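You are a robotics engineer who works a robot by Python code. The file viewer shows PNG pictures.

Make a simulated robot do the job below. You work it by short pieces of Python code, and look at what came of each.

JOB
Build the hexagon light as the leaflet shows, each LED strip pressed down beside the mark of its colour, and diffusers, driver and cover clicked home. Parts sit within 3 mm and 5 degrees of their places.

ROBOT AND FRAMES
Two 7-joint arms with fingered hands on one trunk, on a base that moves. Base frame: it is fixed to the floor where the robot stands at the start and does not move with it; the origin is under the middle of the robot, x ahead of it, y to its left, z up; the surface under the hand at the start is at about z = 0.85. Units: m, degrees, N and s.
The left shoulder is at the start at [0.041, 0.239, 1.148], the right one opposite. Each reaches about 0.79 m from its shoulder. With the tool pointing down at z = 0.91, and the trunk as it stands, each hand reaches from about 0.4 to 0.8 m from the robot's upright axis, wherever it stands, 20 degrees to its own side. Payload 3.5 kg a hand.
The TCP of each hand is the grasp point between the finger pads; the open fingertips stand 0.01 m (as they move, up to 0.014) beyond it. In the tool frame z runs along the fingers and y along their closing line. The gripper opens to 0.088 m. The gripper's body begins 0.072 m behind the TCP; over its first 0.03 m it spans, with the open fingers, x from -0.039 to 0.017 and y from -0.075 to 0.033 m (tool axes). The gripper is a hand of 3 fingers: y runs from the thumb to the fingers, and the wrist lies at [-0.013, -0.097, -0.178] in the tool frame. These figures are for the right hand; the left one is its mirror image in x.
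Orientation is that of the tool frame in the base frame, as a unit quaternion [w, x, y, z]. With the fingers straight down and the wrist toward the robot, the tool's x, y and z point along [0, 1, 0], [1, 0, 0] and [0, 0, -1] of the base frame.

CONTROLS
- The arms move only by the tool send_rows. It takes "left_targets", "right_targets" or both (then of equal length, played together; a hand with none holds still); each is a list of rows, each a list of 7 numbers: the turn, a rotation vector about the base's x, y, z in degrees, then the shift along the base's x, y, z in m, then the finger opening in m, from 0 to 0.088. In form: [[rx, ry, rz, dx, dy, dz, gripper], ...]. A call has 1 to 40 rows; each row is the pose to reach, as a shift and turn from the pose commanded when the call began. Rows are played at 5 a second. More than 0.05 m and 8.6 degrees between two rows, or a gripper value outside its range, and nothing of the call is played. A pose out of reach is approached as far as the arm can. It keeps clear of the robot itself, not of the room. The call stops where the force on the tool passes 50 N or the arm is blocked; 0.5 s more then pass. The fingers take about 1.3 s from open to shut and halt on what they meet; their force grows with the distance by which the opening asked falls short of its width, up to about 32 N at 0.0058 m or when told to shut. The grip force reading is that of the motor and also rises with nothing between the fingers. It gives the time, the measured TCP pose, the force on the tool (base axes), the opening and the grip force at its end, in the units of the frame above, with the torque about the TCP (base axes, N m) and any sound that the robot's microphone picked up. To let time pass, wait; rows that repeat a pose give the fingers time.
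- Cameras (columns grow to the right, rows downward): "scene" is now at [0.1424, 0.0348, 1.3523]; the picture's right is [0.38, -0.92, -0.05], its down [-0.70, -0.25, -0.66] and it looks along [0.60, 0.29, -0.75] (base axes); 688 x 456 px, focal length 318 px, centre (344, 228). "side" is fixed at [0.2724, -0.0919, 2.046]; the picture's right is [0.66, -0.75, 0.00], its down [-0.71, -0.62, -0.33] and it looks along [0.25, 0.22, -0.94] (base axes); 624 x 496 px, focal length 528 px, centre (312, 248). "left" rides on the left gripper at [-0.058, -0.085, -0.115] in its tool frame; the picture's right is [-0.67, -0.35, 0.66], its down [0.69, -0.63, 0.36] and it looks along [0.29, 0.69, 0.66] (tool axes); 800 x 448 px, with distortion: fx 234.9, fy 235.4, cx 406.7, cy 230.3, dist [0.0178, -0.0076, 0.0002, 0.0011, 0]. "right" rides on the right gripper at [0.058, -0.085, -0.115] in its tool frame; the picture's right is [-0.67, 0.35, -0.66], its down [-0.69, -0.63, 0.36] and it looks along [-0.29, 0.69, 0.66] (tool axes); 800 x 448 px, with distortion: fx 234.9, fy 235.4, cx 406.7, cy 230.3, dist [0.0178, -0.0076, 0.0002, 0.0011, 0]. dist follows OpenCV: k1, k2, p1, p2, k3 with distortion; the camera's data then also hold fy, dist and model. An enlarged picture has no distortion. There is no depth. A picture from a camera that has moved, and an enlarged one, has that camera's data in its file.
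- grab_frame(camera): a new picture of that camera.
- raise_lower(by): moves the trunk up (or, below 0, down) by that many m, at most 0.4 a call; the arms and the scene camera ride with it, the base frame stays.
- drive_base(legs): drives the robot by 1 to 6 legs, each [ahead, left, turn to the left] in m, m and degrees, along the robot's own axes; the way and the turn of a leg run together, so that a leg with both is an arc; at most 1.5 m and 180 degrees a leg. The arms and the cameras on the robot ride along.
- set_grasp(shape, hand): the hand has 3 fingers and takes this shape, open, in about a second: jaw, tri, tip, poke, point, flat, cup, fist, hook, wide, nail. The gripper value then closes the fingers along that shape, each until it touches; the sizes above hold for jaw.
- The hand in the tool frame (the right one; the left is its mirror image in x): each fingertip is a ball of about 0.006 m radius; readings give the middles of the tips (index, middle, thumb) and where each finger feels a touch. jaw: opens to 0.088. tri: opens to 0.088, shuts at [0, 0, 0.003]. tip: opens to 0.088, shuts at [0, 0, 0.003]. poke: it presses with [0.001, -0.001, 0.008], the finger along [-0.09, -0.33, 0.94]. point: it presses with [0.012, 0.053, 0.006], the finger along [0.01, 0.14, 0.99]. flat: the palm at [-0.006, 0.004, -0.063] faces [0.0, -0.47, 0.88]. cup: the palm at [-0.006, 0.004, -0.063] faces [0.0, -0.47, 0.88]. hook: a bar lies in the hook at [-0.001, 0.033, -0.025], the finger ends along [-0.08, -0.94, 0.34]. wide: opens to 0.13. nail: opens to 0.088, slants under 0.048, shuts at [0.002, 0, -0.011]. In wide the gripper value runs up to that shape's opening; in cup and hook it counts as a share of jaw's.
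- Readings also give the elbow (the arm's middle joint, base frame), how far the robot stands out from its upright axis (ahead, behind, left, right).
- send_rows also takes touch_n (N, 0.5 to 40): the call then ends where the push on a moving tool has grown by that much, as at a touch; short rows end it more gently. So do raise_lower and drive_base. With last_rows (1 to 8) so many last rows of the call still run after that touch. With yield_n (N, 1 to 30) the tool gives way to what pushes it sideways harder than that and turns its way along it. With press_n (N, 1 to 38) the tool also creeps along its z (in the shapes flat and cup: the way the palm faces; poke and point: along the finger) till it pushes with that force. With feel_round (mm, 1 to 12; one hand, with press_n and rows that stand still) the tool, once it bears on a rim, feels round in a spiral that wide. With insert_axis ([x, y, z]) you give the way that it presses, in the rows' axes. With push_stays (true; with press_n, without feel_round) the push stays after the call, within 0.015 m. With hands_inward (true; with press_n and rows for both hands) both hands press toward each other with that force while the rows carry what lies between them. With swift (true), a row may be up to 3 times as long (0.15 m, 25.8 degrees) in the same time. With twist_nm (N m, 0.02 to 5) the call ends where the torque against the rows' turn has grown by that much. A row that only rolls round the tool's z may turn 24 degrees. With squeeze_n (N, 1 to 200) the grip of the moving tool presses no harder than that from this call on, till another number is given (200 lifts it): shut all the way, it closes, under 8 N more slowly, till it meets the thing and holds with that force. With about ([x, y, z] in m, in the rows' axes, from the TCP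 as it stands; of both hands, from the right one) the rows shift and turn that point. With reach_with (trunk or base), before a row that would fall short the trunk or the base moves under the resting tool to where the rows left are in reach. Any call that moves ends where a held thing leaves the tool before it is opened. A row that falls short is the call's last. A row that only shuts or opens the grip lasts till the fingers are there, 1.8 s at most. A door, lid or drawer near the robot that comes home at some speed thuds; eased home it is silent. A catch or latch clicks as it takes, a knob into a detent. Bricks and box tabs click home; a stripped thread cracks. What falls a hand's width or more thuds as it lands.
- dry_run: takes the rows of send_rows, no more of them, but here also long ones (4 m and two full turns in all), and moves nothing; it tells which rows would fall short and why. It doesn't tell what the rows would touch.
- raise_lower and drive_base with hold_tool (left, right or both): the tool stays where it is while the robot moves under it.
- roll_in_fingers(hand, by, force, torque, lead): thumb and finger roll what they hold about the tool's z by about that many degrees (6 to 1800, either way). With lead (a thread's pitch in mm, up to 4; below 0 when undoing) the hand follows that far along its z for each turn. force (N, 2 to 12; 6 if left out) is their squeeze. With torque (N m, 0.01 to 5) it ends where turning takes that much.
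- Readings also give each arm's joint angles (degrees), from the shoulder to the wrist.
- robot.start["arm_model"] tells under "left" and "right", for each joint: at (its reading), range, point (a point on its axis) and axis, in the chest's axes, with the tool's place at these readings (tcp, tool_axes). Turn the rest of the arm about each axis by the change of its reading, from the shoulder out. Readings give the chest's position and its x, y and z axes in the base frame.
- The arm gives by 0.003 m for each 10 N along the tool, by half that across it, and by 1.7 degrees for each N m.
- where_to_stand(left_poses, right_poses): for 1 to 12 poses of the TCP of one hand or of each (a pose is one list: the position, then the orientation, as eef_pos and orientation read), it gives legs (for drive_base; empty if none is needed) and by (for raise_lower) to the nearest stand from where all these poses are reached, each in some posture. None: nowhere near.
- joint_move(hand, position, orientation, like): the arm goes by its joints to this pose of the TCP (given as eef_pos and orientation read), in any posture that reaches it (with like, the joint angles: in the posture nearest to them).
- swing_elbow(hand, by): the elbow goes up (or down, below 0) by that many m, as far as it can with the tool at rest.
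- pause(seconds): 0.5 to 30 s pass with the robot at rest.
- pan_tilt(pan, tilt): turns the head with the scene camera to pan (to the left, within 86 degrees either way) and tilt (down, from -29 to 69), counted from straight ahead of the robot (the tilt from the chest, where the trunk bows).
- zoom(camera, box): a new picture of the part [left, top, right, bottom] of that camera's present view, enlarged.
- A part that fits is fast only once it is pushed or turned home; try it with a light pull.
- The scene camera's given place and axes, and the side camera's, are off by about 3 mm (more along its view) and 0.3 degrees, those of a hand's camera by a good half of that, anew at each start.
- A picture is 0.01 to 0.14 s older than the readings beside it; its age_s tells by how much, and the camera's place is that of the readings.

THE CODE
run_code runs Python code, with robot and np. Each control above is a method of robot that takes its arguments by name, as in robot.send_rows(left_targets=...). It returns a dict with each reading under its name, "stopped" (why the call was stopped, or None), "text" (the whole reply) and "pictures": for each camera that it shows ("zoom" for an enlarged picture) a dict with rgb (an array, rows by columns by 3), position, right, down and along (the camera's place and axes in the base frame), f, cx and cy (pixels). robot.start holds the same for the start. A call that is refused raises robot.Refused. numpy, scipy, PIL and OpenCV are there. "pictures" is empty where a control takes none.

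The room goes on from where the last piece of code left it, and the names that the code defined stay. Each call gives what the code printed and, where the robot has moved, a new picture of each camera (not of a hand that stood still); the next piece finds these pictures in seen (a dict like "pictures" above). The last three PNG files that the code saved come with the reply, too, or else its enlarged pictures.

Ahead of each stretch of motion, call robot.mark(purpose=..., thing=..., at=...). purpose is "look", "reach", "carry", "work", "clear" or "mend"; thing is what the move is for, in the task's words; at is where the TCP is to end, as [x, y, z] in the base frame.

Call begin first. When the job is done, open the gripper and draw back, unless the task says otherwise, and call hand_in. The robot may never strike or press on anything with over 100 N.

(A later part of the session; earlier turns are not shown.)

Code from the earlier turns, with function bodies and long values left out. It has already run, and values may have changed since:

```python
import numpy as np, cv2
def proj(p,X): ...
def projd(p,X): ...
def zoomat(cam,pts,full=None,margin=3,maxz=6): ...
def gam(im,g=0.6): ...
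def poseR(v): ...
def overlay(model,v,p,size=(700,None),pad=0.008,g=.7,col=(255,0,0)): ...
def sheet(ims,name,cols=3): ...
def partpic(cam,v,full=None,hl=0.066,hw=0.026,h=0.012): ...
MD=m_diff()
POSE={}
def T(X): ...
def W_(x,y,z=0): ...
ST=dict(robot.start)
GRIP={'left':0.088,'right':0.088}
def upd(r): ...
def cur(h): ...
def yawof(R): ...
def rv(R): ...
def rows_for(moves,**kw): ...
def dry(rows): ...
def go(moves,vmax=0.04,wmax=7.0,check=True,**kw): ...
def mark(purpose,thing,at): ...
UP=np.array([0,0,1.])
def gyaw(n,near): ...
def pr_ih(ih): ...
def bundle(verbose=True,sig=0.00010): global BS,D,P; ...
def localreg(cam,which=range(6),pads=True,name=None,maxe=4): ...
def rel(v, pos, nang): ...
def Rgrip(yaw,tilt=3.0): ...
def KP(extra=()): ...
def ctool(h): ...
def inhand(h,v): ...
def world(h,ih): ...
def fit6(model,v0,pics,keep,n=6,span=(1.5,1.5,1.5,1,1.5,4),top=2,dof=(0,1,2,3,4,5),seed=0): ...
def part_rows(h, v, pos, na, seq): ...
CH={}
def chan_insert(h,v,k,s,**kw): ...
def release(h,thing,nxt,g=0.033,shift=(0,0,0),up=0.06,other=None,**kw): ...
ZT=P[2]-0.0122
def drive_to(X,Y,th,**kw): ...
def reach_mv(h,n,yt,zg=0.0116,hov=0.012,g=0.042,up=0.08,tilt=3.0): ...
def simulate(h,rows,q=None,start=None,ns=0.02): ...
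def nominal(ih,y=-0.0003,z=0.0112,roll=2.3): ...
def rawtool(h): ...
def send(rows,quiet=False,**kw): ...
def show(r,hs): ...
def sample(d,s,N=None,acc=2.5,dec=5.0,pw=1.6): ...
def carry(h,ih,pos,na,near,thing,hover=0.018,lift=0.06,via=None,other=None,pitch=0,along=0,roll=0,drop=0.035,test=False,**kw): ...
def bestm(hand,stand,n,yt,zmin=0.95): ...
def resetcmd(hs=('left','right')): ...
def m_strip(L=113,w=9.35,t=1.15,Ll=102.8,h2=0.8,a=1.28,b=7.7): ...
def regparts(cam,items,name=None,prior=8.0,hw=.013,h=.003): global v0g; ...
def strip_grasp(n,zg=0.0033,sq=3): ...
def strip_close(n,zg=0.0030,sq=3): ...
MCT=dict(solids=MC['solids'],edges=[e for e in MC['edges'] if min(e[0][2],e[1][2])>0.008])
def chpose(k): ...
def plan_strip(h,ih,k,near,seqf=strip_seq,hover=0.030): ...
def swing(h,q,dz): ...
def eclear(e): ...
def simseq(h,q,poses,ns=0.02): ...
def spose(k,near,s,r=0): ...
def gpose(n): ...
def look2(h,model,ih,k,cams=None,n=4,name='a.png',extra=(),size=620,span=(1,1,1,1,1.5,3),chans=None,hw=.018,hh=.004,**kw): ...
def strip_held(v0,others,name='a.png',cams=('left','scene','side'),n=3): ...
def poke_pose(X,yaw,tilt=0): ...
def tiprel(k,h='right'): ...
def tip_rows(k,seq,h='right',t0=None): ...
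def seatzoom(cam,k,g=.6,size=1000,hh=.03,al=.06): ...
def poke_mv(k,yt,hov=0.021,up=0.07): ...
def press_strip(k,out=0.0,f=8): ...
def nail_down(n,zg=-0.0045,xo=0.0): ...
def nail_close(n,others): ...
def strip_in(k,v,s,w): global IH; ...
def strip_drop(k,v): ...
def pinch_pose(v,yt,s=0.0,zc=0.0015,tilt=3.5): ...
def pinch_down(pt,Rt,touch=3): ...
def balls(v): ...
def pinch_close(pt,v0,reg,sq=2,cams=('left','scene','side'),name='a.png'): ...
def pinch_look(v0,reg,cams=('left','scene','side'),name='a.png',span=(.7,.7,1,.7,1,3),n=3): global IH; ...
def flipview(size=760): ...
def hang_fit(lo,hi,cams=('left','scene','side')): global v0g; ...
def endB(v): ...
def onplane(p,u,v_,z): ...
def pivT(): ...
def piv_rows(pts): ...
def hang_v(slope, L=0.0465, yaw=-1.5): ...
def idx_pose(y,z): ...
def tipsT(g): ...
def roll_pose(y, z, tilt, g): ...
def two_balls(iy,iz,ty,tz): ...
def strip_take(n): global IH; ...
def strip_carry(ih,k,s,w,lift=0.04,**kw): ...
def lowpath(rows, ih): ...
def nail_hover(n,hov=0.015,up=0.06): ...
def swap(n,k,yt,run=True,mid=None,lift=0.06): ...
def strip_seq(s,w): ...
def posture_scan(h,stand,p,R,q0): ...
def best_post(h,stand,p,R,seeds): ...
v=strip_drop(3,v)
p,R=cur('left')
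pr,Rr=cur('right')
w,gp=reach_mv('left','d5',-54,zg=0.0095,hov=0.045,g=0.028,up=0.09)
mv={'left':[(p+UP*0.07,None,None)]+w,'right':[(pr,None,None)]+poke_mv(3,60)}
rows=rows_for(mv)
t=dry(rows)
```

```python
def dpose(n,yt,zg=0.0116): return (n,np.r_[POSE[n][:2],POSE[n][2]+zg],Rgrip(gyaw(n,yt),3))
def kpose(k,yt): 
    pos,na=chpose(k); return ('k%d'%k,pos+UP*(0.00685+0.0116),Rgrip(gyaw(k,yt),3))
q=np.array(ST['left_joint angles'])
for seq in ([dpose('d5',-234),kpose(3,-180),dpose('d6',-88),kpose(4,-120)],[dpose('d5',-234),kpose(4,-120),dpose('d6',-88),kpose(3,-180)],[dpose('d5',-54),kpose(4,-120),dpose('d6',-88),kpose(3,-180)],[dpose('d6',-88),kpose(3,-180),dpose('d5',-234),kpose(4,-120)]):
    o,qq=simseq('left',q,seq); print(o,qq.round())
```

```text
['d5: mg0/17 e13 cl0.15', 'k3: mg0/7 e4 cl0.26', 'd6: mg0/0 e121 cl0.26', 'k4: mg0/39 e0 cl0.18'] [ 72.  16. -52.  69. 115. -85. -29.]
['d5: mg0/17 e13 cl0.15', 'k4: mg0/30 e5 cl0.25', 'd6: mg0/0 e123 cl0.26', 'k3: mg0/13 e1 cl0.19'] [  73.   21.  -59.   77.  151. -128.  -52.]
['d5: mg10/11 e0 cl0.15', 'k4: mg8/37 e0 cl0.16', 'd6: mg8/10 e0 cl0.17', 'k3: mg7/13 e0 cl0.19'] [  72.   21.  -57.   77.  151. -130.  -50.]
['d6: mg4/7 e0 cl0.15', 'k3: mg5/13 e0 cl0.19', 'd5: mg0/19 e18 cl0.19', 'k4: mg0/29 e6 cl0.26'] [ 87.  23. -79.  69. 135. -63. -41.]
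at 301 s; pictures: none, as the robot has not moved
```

```python
mark('reach','diffuser',gp); r=send(rows)
localreg('scene',pads=False); nm=localreg('right',pads=False); print(tiprel(3))
if nm<4: regparts('right',[(MCT,CH[j]) for j in (3,2,1)],hw=.02,h=.01); print(tiprel(3))
sheet([seatzoom('right',3),seatzoom('scene',3,size=700)],'a.png')
```

```text
[left] cam-cmd [-1.4  0.6  2.2] eef-cmd [0.6 0.5 1.5] rot [-0.04  0.18  0.14]
  [right] cam-cmd [-0.2 -0.4 -0.9] eef-cmd [ 1.6 -1.2 -2.2] rot [ 0.13  0.1  -0.17]
left: t=306.9 p=[0.2982 0.4066 0.9098] yaw=-31.3 tilt=[-1.7 -2.5] F=[-0.3, 0.4, 0.3] w=0.0283 f=0.1 q=[-18, 68, 20, 136, 99, -70, 8] elbT=[-0.4  0.6  0.2]
right: t=306.9 p=[0.4244 0.1026 0.8845] yaw=82.9 tilt=[0.1 0.1] F=[-0.1, 0.5, -0.2] w=0.0002 f=0.0 q=[62, 44, -60, 118, 83, -71, 30] elbT=[-0.29 -0.35  0.19]
scene reg [('m', 1), ('m', 2), ('m', 3)] raw err [-0.02  0.03] rms 0.04
right reg [('m', 2), ('m', 3)] raw err [0.63 0.25] rms 0.03
[ 2.7  1.  20.6]
at 307 s; pictures: scene, right, left, side, a.png
```

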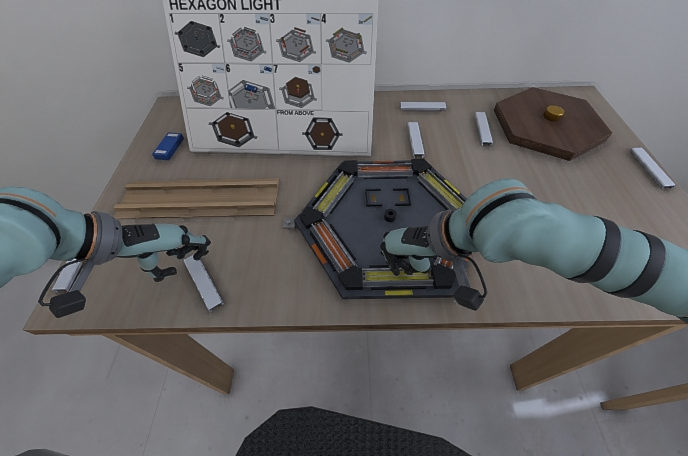

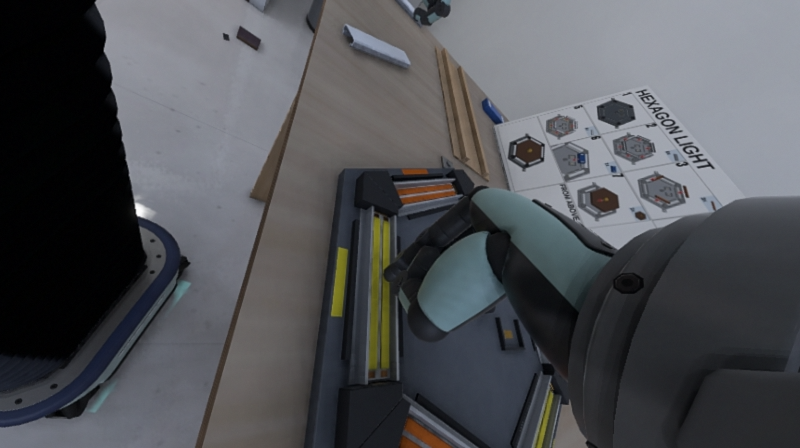

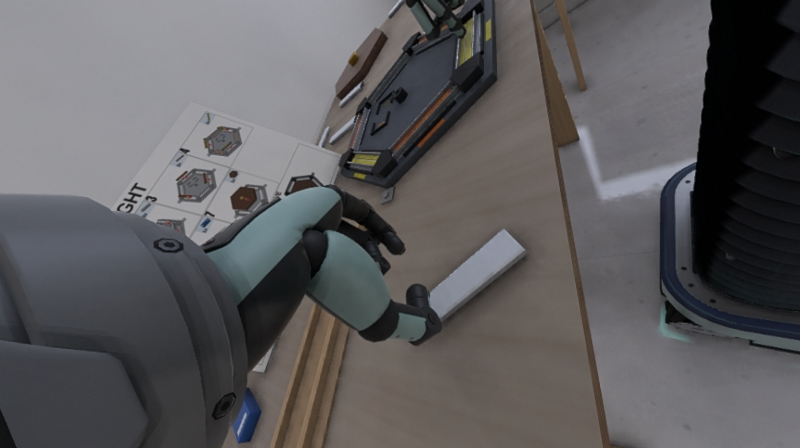

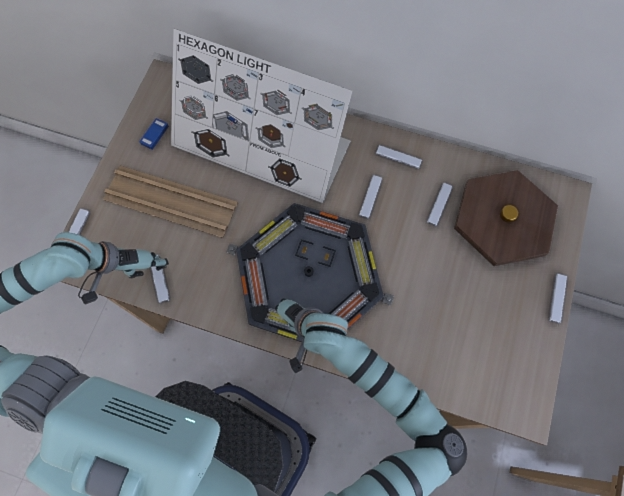

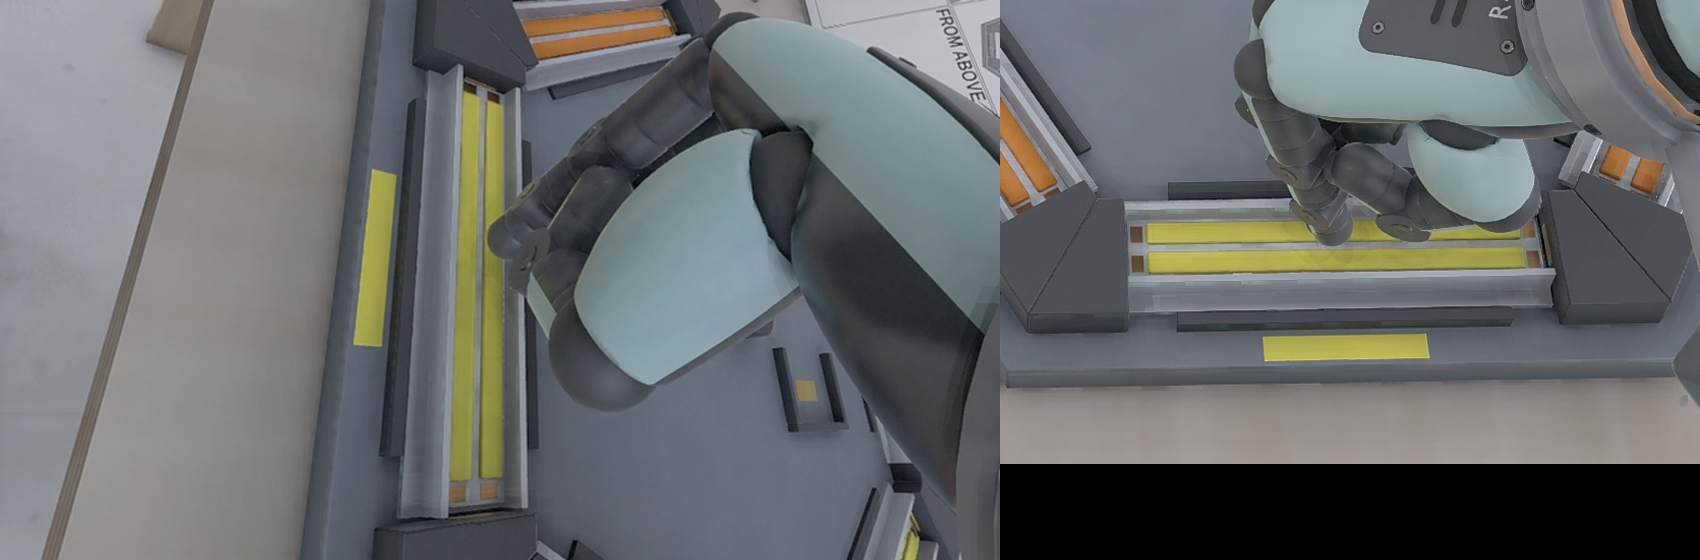

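```python
r=press_strip(3,out=0.0)
```

```text
[right] cam-cmd [-1.   0.6  2.5] eef-cmd [ 1.5 -1.6  1.1] rot [ 0.22  0.1  -0.25]
right: t=308.5 p=[0.4263 0.1001 0.8747] yaw=82.9 tilt=[0.2 0.1] F=[-1.0, 2.4, 6.1] w=0.0002 f=0.1 q=[61, 44, -60, 118, 81, -70, 28] elbT=[-0.29 -0.35  0.18]
  stopped:  {'right_touch': [[0.0044, 0.0017, 0.0078], None, None], 'heard': 'snap'}
right reg [('m', 2), ('m', 3)] raw err [0.05 0.93] rms 0.04
HEARD snap [ 0.6  0.5 10.4]
at 309 s; pictures: scene, right, side, 3516_zoom.png, 3517_zoom.png, 3518_zoom.png
```

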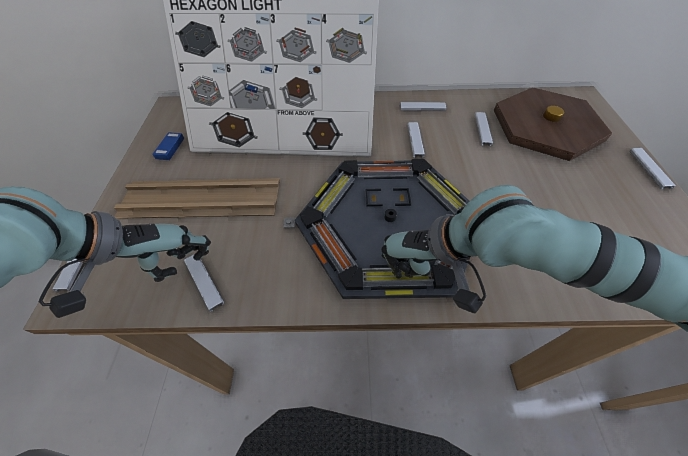

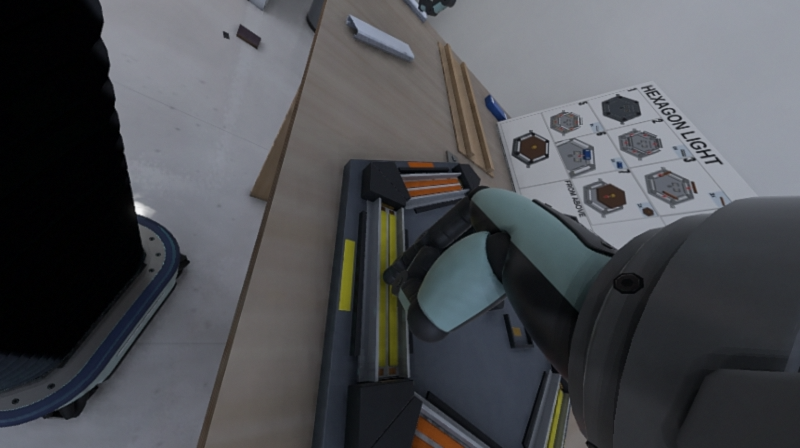

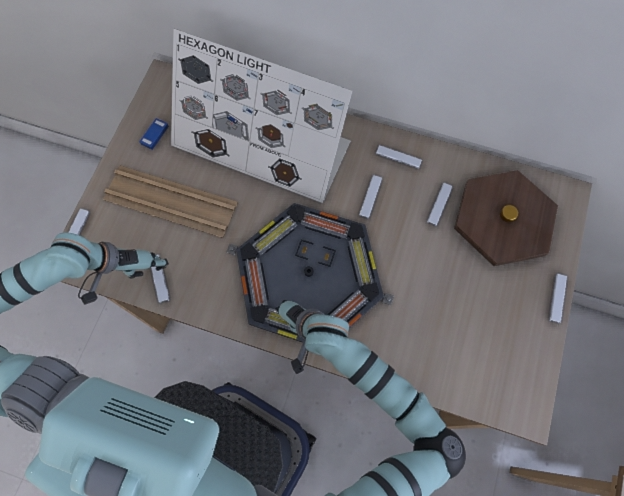

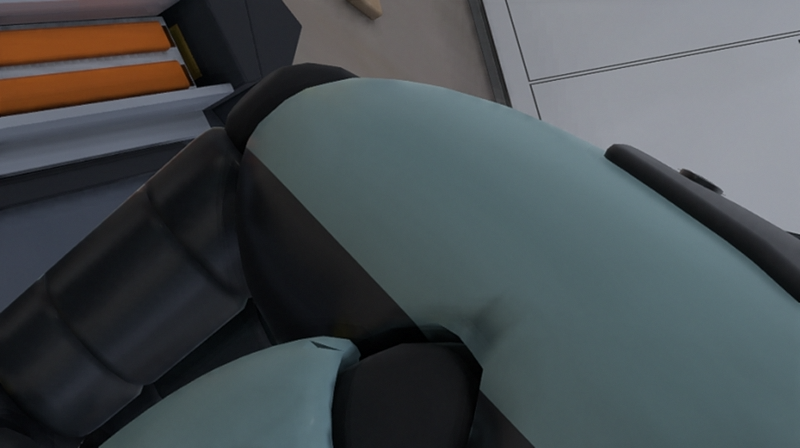

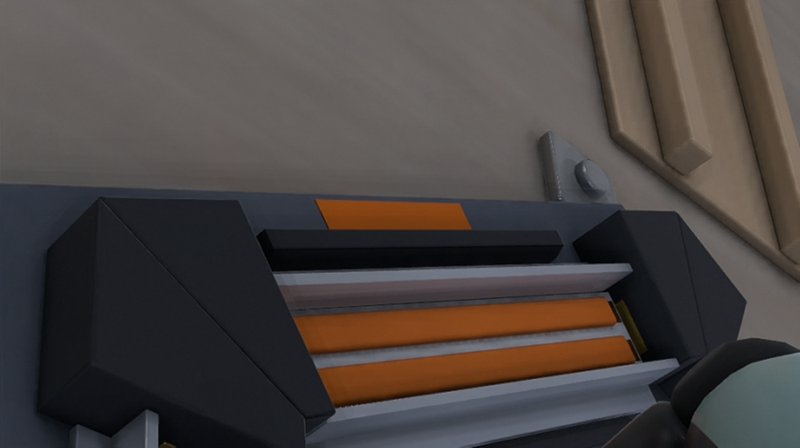

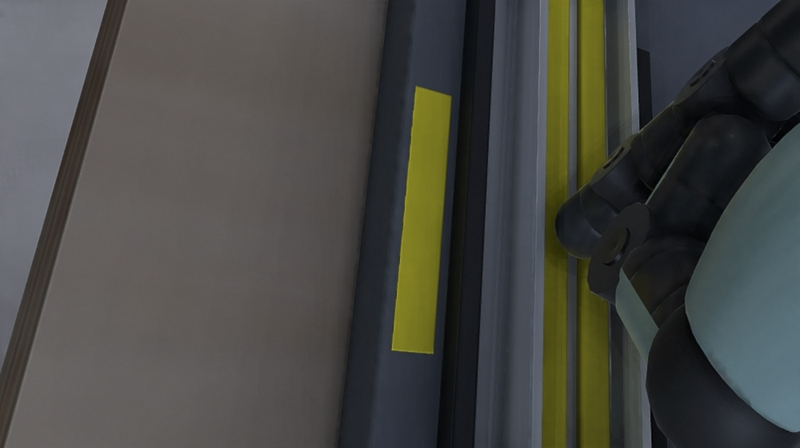

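```python
v0=POSE['d5']; Rv=poseR(v0)
ends=[v0[:3]+Rv[:,0]*s*0.0575+UP*0.005 for s in (1,-1)]
e=min(ends,key=lambda x:T(x)[0])
```

```text
at 309 s; pictures: none, as the robot has not moved
```

```python
ims=[]
for cam in ('right','left','scene'):
    pts=np.array([e+Rv@[a*0.004,b*0.016,c] for a in(-1,1) for b in(-1,1) for c in(-0.007,0.007)])
    z=zoomat(cam,pts); q=proj(z,pts); c=q.mean(0); r_=int(max(60,(q.max(0)-q.min(0)).max()*0.75))
    im=z['rgb'][max(0,int(c[1]-r_)):int(c[1]+r_),max(0,int(c[0]-r_)):int(c[0]+r_)]
    ims.append(cv2.resize(gam(im,0.9),None,fx=600/im.shape[0],fy=600/im.shape[0],interpolation=cv2.INTER_CUBIC))
sheet(ims,'a.png',3)
```

```text
at 309 s; pictures: a.png
```

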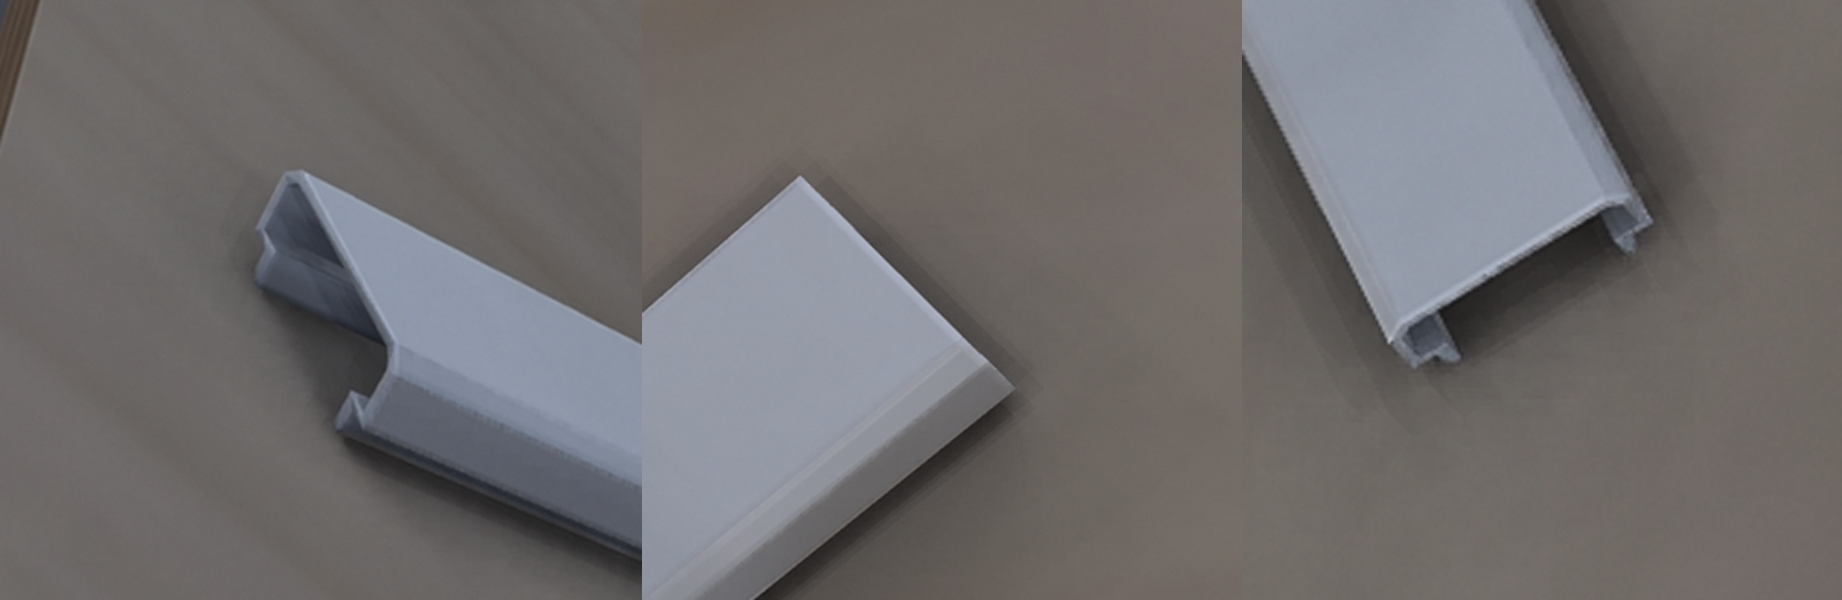

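```python
gp=np.r_[POSE['d5'][:2],POSE['d5'][2]+0.0116]
mark('reach','diffuser',gp)
r=upd(robot.set_grasp(shape='jaw',hand='left')); GRIP['left']=0.088; print(r['stopped'],ST['left_width'],ST['left_eef_pos'])
p,R=cur('left'); pr,Rr=cur('right'); sh=p-ctool('left')[0]
mv={'left':[(gp+UP*0.03,None,0.042),(gp+UP*0.012,None,None)],'right':[(pr+UP*0.07,None,None),(W_(-0.07,-0.29,0.10),Rgrip(P[3]+45,0),None),(W_(-0.07,-0.29,0.10),None,None)]}
r=go(mv); print(ST['left_fingertips'])
localreg('scene',pads=False); localreg('left',pads=False)
pics=[partpic(c,POSE['d5']) for c in ('left','scene','side','right')]
v,sc=fit6(MD,POSE['d5'],pics[:3],KP(),n=2,dof=(0,1,3)); print(sc,(T(v[:3])*1000).round(1),v[3]-P[3],(v-POSE['d5']))
sheet([overlay(MD,v,p,(600,)) for p in pics[:3]],'a.png',3)
```

```text
None 0.0799 [0.2977, 0.4068, 0.9096]
  [left] cam-cmd [ 0.5  0.6 -0.3] eef-cmd [-0.1 -0.1  0.2] rot [0.1  0.12 0.14]
  [right] cam-cmd [ 0.1 -1.  -1.5] eef-cmd [ 0.5 -0.7 -2. ] rot [-0.16  0.05  0.16]
left: t=313.1 p=[0.2983 0.4047 0.8736] yaw=-31.3 tilt=[-1.6 -2.5] F=[0.0, -0.6, 0.2] w=0.0423 f=0.0 q=[-17, 64, 13, 134, 93, -68, 4] elbT=[-0.41  0.59  0.17]
right: t=313.1 p=[ 0.5862 -0.1448  0.9465] yaw=68.2 tilt=[-0.5  0.1] F=[-0.4, 0.1, 0.2] w=0.0002 f=0.1 q=[54, 76, -43, 100, 120, -69, -10] elbT=[-0.41 -0.45  0.27]
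[[-0.005, 0.0268, 0.0037], [0.0094, 0.0269, 0.0035], [0.0006, -0.0273, 0.0035]]
scene reg [('m', 1), ('m', 2), ('m', 3), ('m', 4)] raw err [-0.01  0.02] rms 0.05
left reg [('m', 1), ('m', 2)] raw err [0.54 0.47] rms 0.09
0.3271732802464379 [-122.8  328.5    0. ] 35.901318989504546 [0.0001 0.0001 0.     0.0981 0.     0.    ]
at 313 s; pictures: scene, right, left, side, a.png
```

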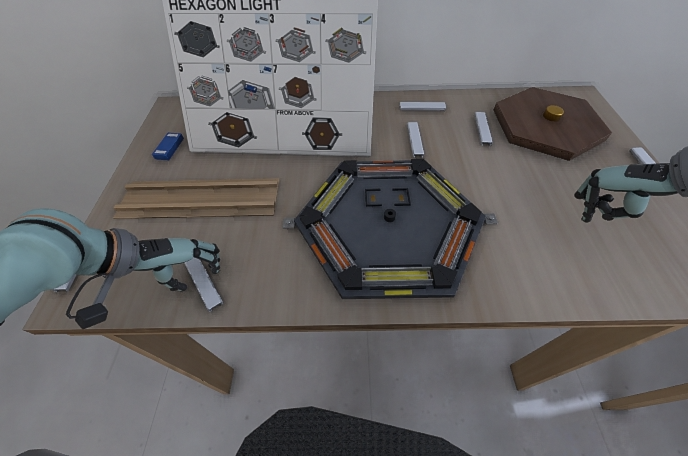

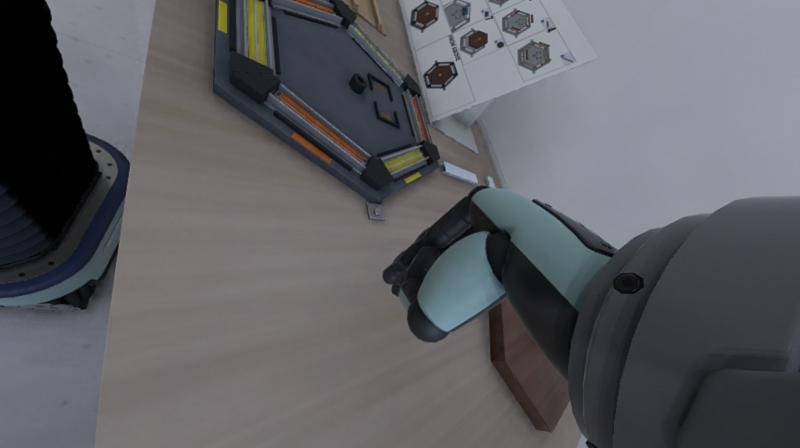

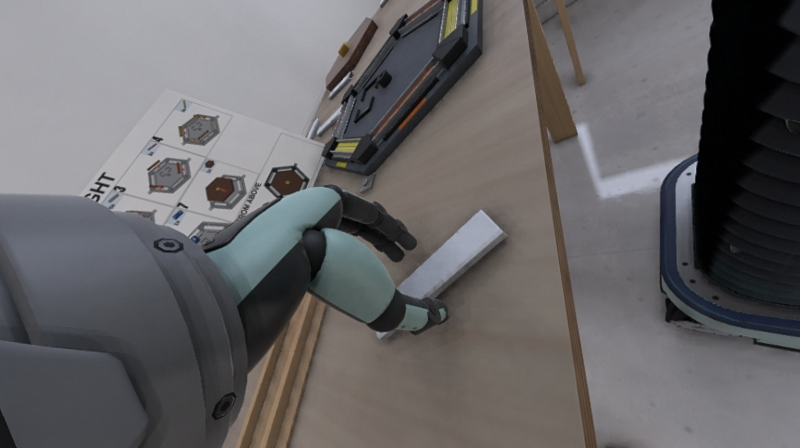

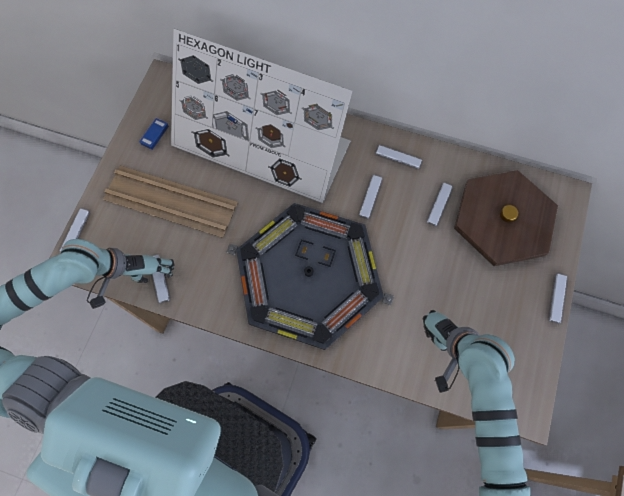

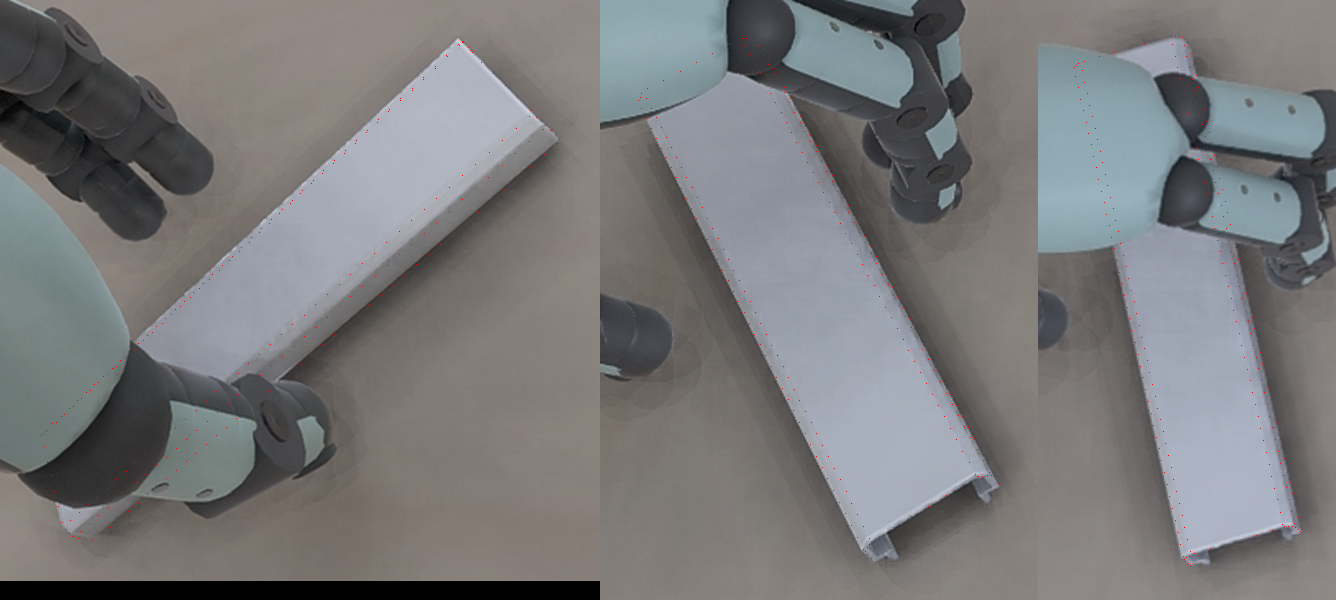

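```python
def dgrasp(h,n,v,g=0.036,sq=5,close=0.012,tilt=0.3,xoff=0.0,zg=0.0100,model=None,thing='diffuser',width=None):
    p,R=ctool(h); a=v[3]+90; a+=180*round((yawof(R)-a)/180); Rt=Rgrip(a,tilt); w=rv(Rt@R.T)
    d=v[:3]+Rt[:,0]*xoff-p; hgt=p[2]-(v[2]+zg); d[2]=0; print('centre by',(d*1000).round(1),w.round(2),'height',round(hgt*1000,1)); assert np.linalg.norm(d)<0.008
    zs=list(np.arange(0.005,hgt-0.003,0.005))+list(np.arange(hgt-0.003,hgt+0.0031,0.0015)); g0=GRIP[h]
    rows=np.array([np.r_[w*min(1,(i+1)/2),d*min(1,(i+1)/2)-UP*z,g] for i,z in enumerate(zs)])
    mark('reach',thing,np.r_[v[:2],v[2]+zg]); r=send({h:rows},touch_n=3); print(ST[h+'_fingertips'])
    p,R=ctool(h); print('TCP over table',round((p[2]-ZT)*1000,1),round((cur(h)[0][2]-ZT)*1000,1))
    if not r['stopped'] or p[2]-ZT>0.0135: print('NO TOUCH / TOO HIGH'); return None
    r=send({h:np.array([np.r_[0,0,0,0,0,0.0002,close]])},squeeze_n=sq); print(ST[h+'_fingertips'])
    return r
def hballs(h,v):
    p,R=ctool(h); tp=np.array(ST[h+'_fingertips'])@R.T+p; return ((tp-v[:3])@poseR(v)*1000).round(1).tolist()
def hlook(h,model,v0,cams=None,n=3,span=(1,1,.7,1,1,2),name='a.png',reg=True,dof=(0,1,2,3,4,5),**kw):
    cams=cams or (h,'scene','side')
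    if reg:
        if 'scene' in cams: localreg('scene',pads=False)
        localreg(h,pads=False)
    pics=[partpic(c,v0,**kw) for c in cams]; v,sc=fit6(model,v0,pics,KP(),n=n,span=span,dof=dof); ih=inhand(h,v)
    print(round(sc,3),(T(v[:3])*1000).round(1),(v[3:]-[P[3],0,0]).round(1),pr_ih(ih),'balls',hballs(h,v))
    if name: sheet([overlay(model,v,p,(620,)) for p in pics],name,3)
    return v,ih,pics
POSE['d5']=v.copy()
r=dgrasp('left','d5',v)
if r: v,IH,pics=hlook('left',MD,POSE['d5'])
```

```text
centre by [ 0.9 -0.4  0. ] [ 1.38  2.17 -0.05] height 12.3
  [left] cam-cmd [-1.  -0.5 -0.3] eef-cmd [ 1.  -0.9  0.3] rot [-0.09  0.13  0.16]
left: t=315.0 p=[0.3002 0.4035 0.8605] yaw=-31.3 tilt=[-0.3 -0.3] F=[0.6, 0.0, 2.0] w=0.0362 f=0.0 q=[-15, 64, 10, 134, 91, -69, 6] elbT=[-0.4   0.59  0.17]
  stopped: stopped in row 6 (left hand): the force on the tool changed by as much as was asked; the commanded pose now li {'left_touch': [None, None, [-0.003, -0.0282, 0.0095]]}
[[-0.0048, 0.0239, 0.0028], [0.0095, 0.0238, 0.0033], [0.0, -0.0258, 0.0033]]
TCP over table 9.2 9.4
  [left] cam-cmd [-1.  -0.7 -0.7] eef-cmd [ 1.  -1.  -0.2] rot [-0.12  0.07  0.17]
left: t=316.1 p=[0.3002 0.4034 0.8602] yaw=-31.3 tilt=[-0.3 -0.3] F=[0.5, 0.1, 0.1] w=0.0225 f=5.0 q=[-15, 64, 10, 134, 91, -69, 6] elbT=[-0.4   0.59  0.17]
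  stopped:  {'left_touch': [[-0.0046, 0.0127, 0.0031], [0.0096, 0.013, 0.0035], [-0.0001, -0.0124, 0.002]]}
[[-0.0046, 0.0171, 0.0027], [0.0091, 0.0178, 0.0028], [0.0001, -0.0162, 0.002]]
scene reg [('m', 1), ('m', 2), ('m', 3), ('m', 4)] raw err [ 0.02 -0.03] rms 0.03
left reg [('m', 1), ('m', 2)] raw err [-1.04  0.45] rms 0.12
0.387 [-122.2  327.3    0.5] [35.3  0.5  0.9] in hand: [0.53 0.81 8.96] mm, turn [ 1.48 -0.4   0.67] balls [[-5.0, -16.2, 6.6], [8.7, -16.7, 6.7], [-0.7, 17.2, 6.5]]
at 316 s; pictures: scene, left, side, a.png
```

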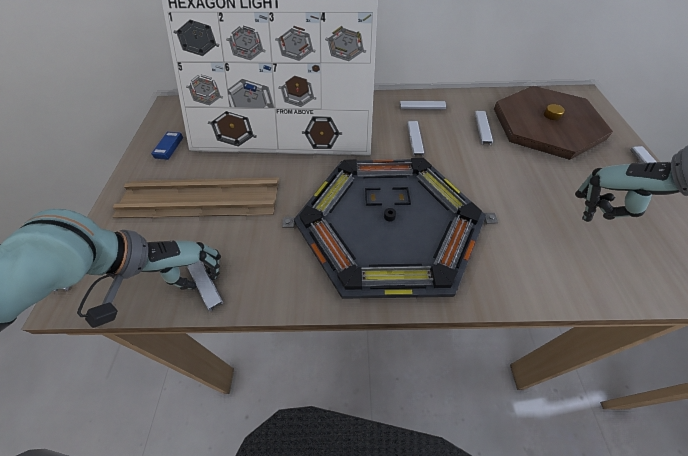

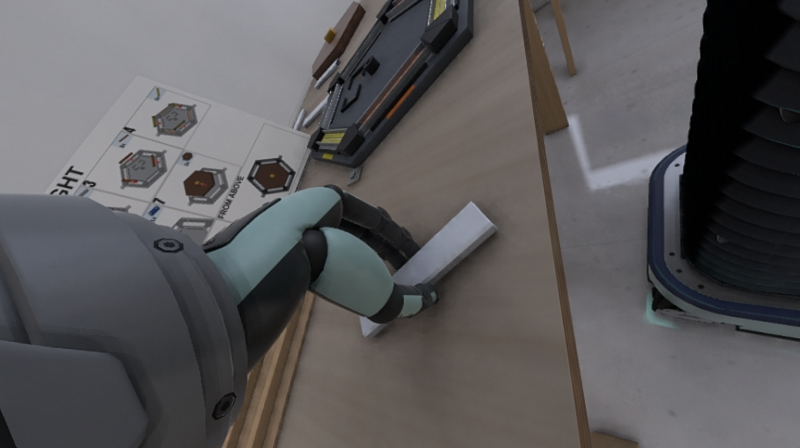

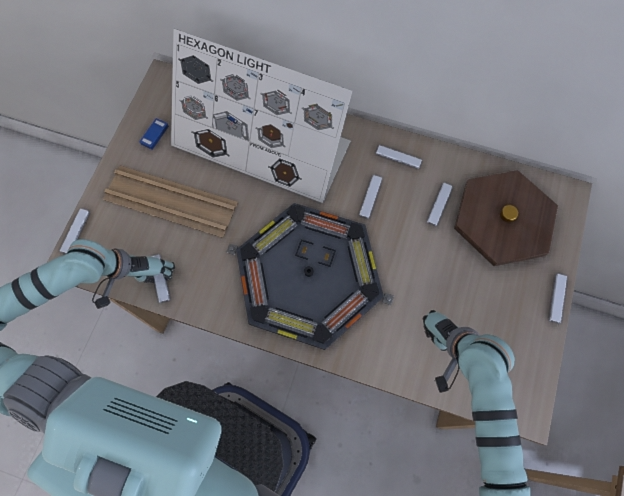

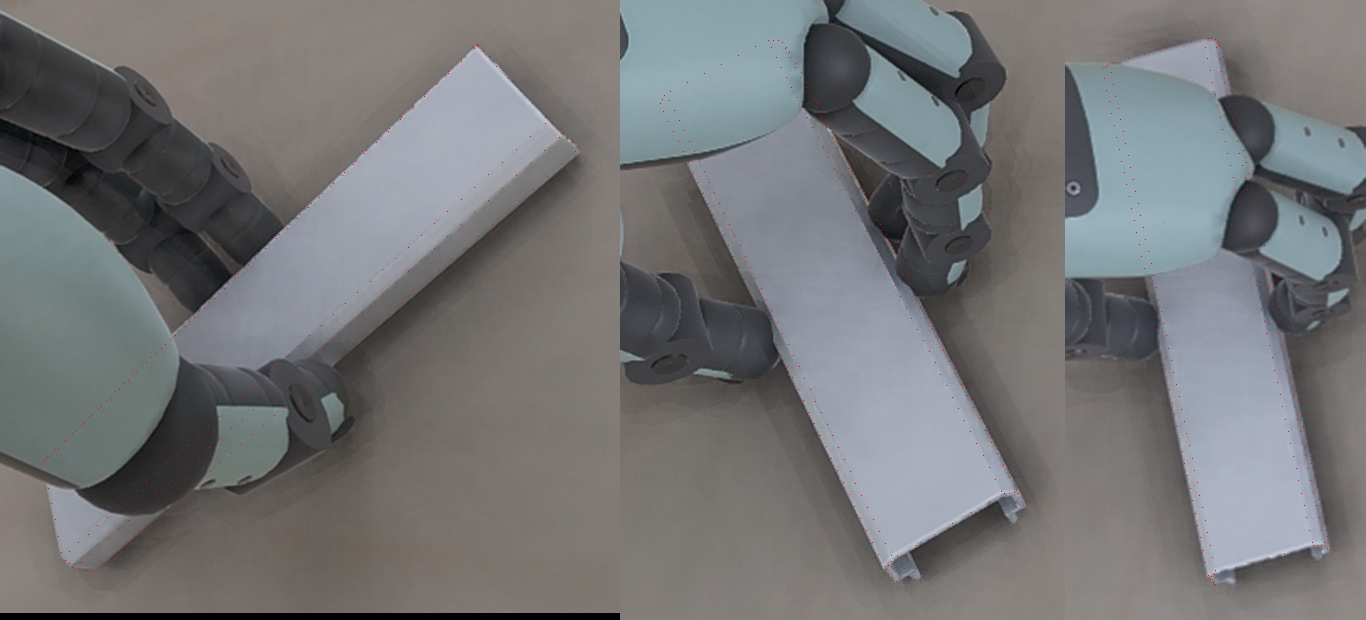

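```python
DP={}
def dlook(h,ih,k,cams=None,n=3,span=(1,1,1,1,1.5,2),name='a.png',dof=(0,1,2,3,4,5),model=None,hw=.02,hh=.012):
    cams=cams or [h,'scene','side']; pos,na=chpose(k); model=model or MD
    if 'scene' in cams: localreg('scene',pads=False)
    nm=localreg(h,pads=False)
    if nm<4:
        full=robot.grab_frame(camera=h)['pictures'][h]
        js=[j for j in range(6) if j!=k and (lambda q:-60<q[0]<860 and -60<q[1]<500)(projd(full,CH[j][:3])[0]) and (CH[j][:3]-full['position'])@full['along']>0.02]
        try: regparts(h,[((MD,DP[j]) if j in DP else (MCT,CH[j])) for j in js[:3]],hw=.02,h=.012)
        except Exception as e: print('no reg',e)
    v0=world(h,ih); pics=[partpic(c,v0,hw=hw,h=hh) for c in cams]
    v,sc=fit6(model,v0,pics,KP(),n=n,span=span,dof=dof); ih=inhand(h,v); r_=rel(v,pos,na)
    print('score',round(sc,3),'rel',r_,pr_ih(ih),'balls',hballs(h,v))
    if name: sheet([overlay(model,v,p,(620,),pad=.012) for p in pics],name,3)
    return v,ih,pics
def dcarry(h,ih,k,near,s=1,lift=0.05,drop=0.025,test=False,**kw):
    pos,na=chpose(k)
    o=carry(h,ih,pos,na,near,'diffuser',hover=0.0215,pitch=-3.5*s,along=-0.002*s,lift=lift,drop=drop,test=test,**kw)
    if test: return o
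    if ST['stopped']: return None,ih,None
    return dlook(h,ih,k)
def chk(rows,ih=None,h0=None):
    t=dry(rows); print(len(list(rows.values())[0]),t[:22] if 'every row is in' in t else t[:500])
    for h in rows:
        o=simulate(h,rows[h]); print(h,'margin',round(min(x[2] for x in o)),'elbow clear',round(min(eclear(x[3]) for x in o),3),o[-1][0].round(),o[-1][3].round(2))
    if len(rows)==2: print('apart',round(min(np.linalg.norm(cur('left')[0]+a[3:6]-cur('right')[0]-b[3:6]) for a,b in zip(rows['left'],rows['right'])),2))
    return 'every row is in reach' in t
rows=dcarry('left',IH,4,-120,test=True); ok=chk(rows); print(lowpath(rows['left'],IH))
if ok: v,IH,pics=dcarry('left',IH,4,-120)
```

```text
17 every row is in reach

left margin 8 elbow clear 0.152 [ 69.  14. -45.  72. 107. -90. -24.] [-0.13  0.24  0.17]
[(326, 7), (315, 26), (284, 43), (249, 52), (212, 57), (175, 59), (139, 60), (102, 59), (65, 58), (28, 57), (-7, 55), (-44, 51), (-75, 46), (-95, 41), (-106, 36), (-109, 31), (-109, 30)]
  [left] cam-cmd [0.2 1.  1. ] eef-cmd [2.5 0.7 0.6] rot [ 0.33  0.05 -0.07]
left: t=320.5 p=[0.5277 0.0278 0.894 ] yaw=-96.5 tilt=[-1.7 -3.8] F=[0.0, 0.4, 0.3] w=0.022 f=4.9 q=[69, 14, -44, 74, 106, -91, -23] elbT=[-0.13  0.24  0.16]
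  stopped:  {'left_touch': [[-0.0048, 0.0115, 0.0032], [0.0087, 0.0119, 0.0033], [0.0007, -0.0112, 0.0023]]}
scene reg [('m', 2), ('m', 3), ('m', 4)] raw err [ 0.   -0.02] rms 0.04
left no marks
regparts [0.46 0.86 0.1  0.22 0.1  0.35] 0.483 tool shift [ 0.3  0.5 -0.7] vs eef [-2.   0.8 -0.3] vs cmd [0.5 1.5 0.3]
score 0.386 rel [-2.9  -1.47 21.21  0.51 -2.89  1.22] in hand: [0.35 0.83 9.46] mm, turn [ 0.11 -1.05 -0.14] balls [[-5.1, -16.2, 6.7], [9.3, -16.3, 5.8], [-0.3, 17.0, 7.4]]
at 321 s; pictures: scene, left, side, a.png
```

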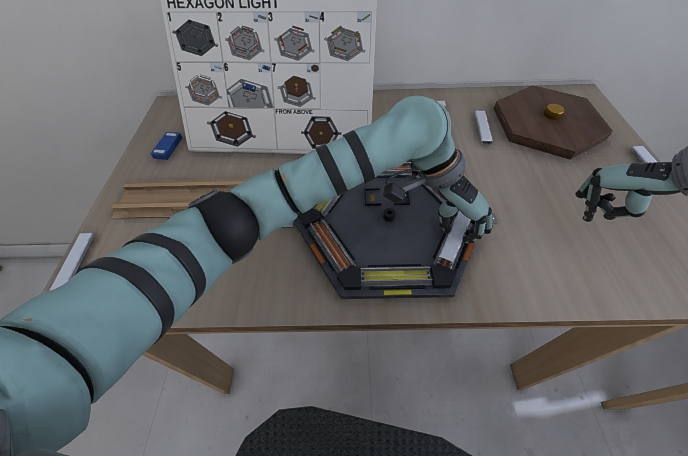

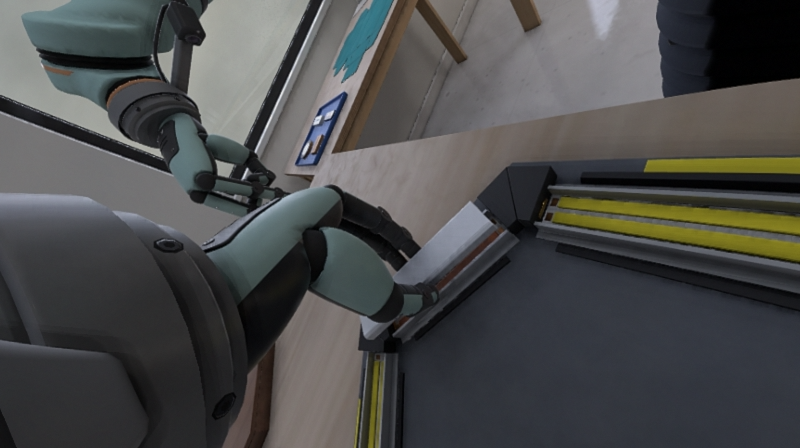

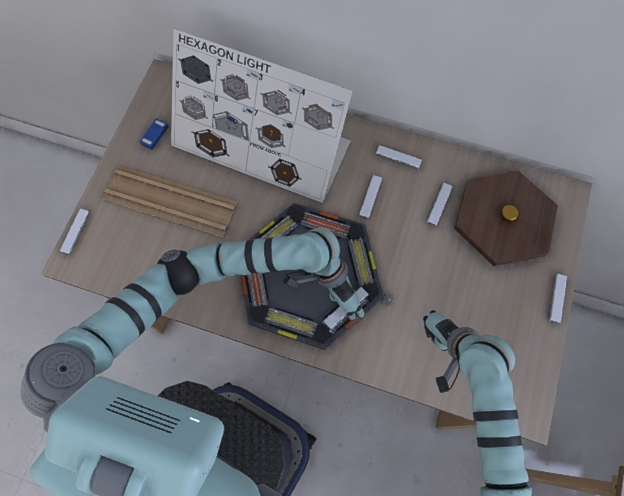

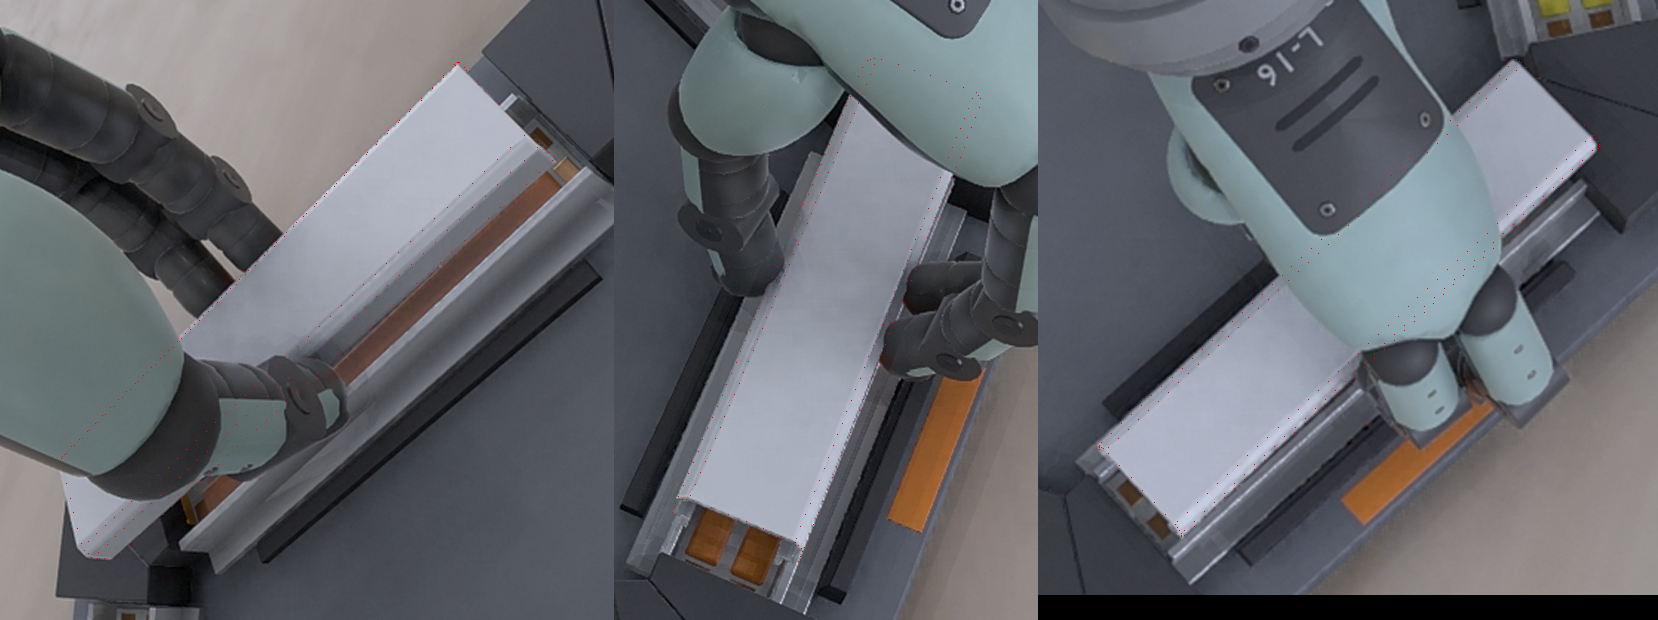

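```python
def dseq(s): return [(-1.8*s,0,18,0,-3.5*s,0,None,2),(-1.5*s,0,15.3,0,-3.5*s,0,None,1),(0.8*s,0,14.8,0,-3.3*s,0,None,2),(0.7*s,0,12,0,-1.5*s,0,None,2),(0.3*s,0,9.8,0,0,0,None,2),(0.1*s,0,7.0,0,0,0,None,2)]
def dinsert(h,v,k,s=1,touch=5,**kw):
    global IH
    pos,na=chpose(k); rows=part_rows(h,v,pos,na,dseq(s)); t=dry({h:rows}); assert 'every row is in reach' in t,t
    mark('carry','diffuser',pos+UP*0.0165)
    r=send({h:rows},touch_n=touch); print('HEARD',r.get('heard')); v,IH,pics=dlook(h,IH,k,**kw); return v
v=dinsert('left',v,4)
```

```text
[left] cam-cmd [-0.7  1.   2. ] eef-cmd [0.5 0.4 0.8] rot [ 0.01 -0.04 -0.09]
left: t=322.9 p=[0.523  0.0262 0.88  ] yaw=-96.9 tilt=[-0.5 -1.1] F=[1.4, 0.3, 2.1] w=0.022 f=4.9 q=[69, 12, -45, 70, 108, -92, -24] elbT=[-0.14  0.23  0.16]
  stopped:  {'left_touch': [[-0.0052, 0.0124, 0.0035], [0.0096, 0.012, 0.0038], [0.0002, -0.0117, 0.0011]]}
HEARD None
scene reg [('m', 2), ('m', 3)] raw err [ 0.07 -0.02] rms 0.04
left no marks
regparts [ 0.59  0.17 -0.15 -0.43  0.55 -0.65] 0.494 tool shift [-0.3  0.8 -0.7] vs eef [-1.6  1.3  0.5] vs cmd [-1.   1.8  1.3]
score 0.402 rel [ 0.78  0.2   8.55 -0.3   0.11 -0.44] in hand: [1.27 1.1  8.93] mm, turn [ 0.74 -1.11  0.37] balls [[-6.7, -15.6, 6.2], [8.5, -15.9, 5.4], [-1.4, 17.4, 6.7]]
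at 323 s; pictures: scene, left, side, a.png
```

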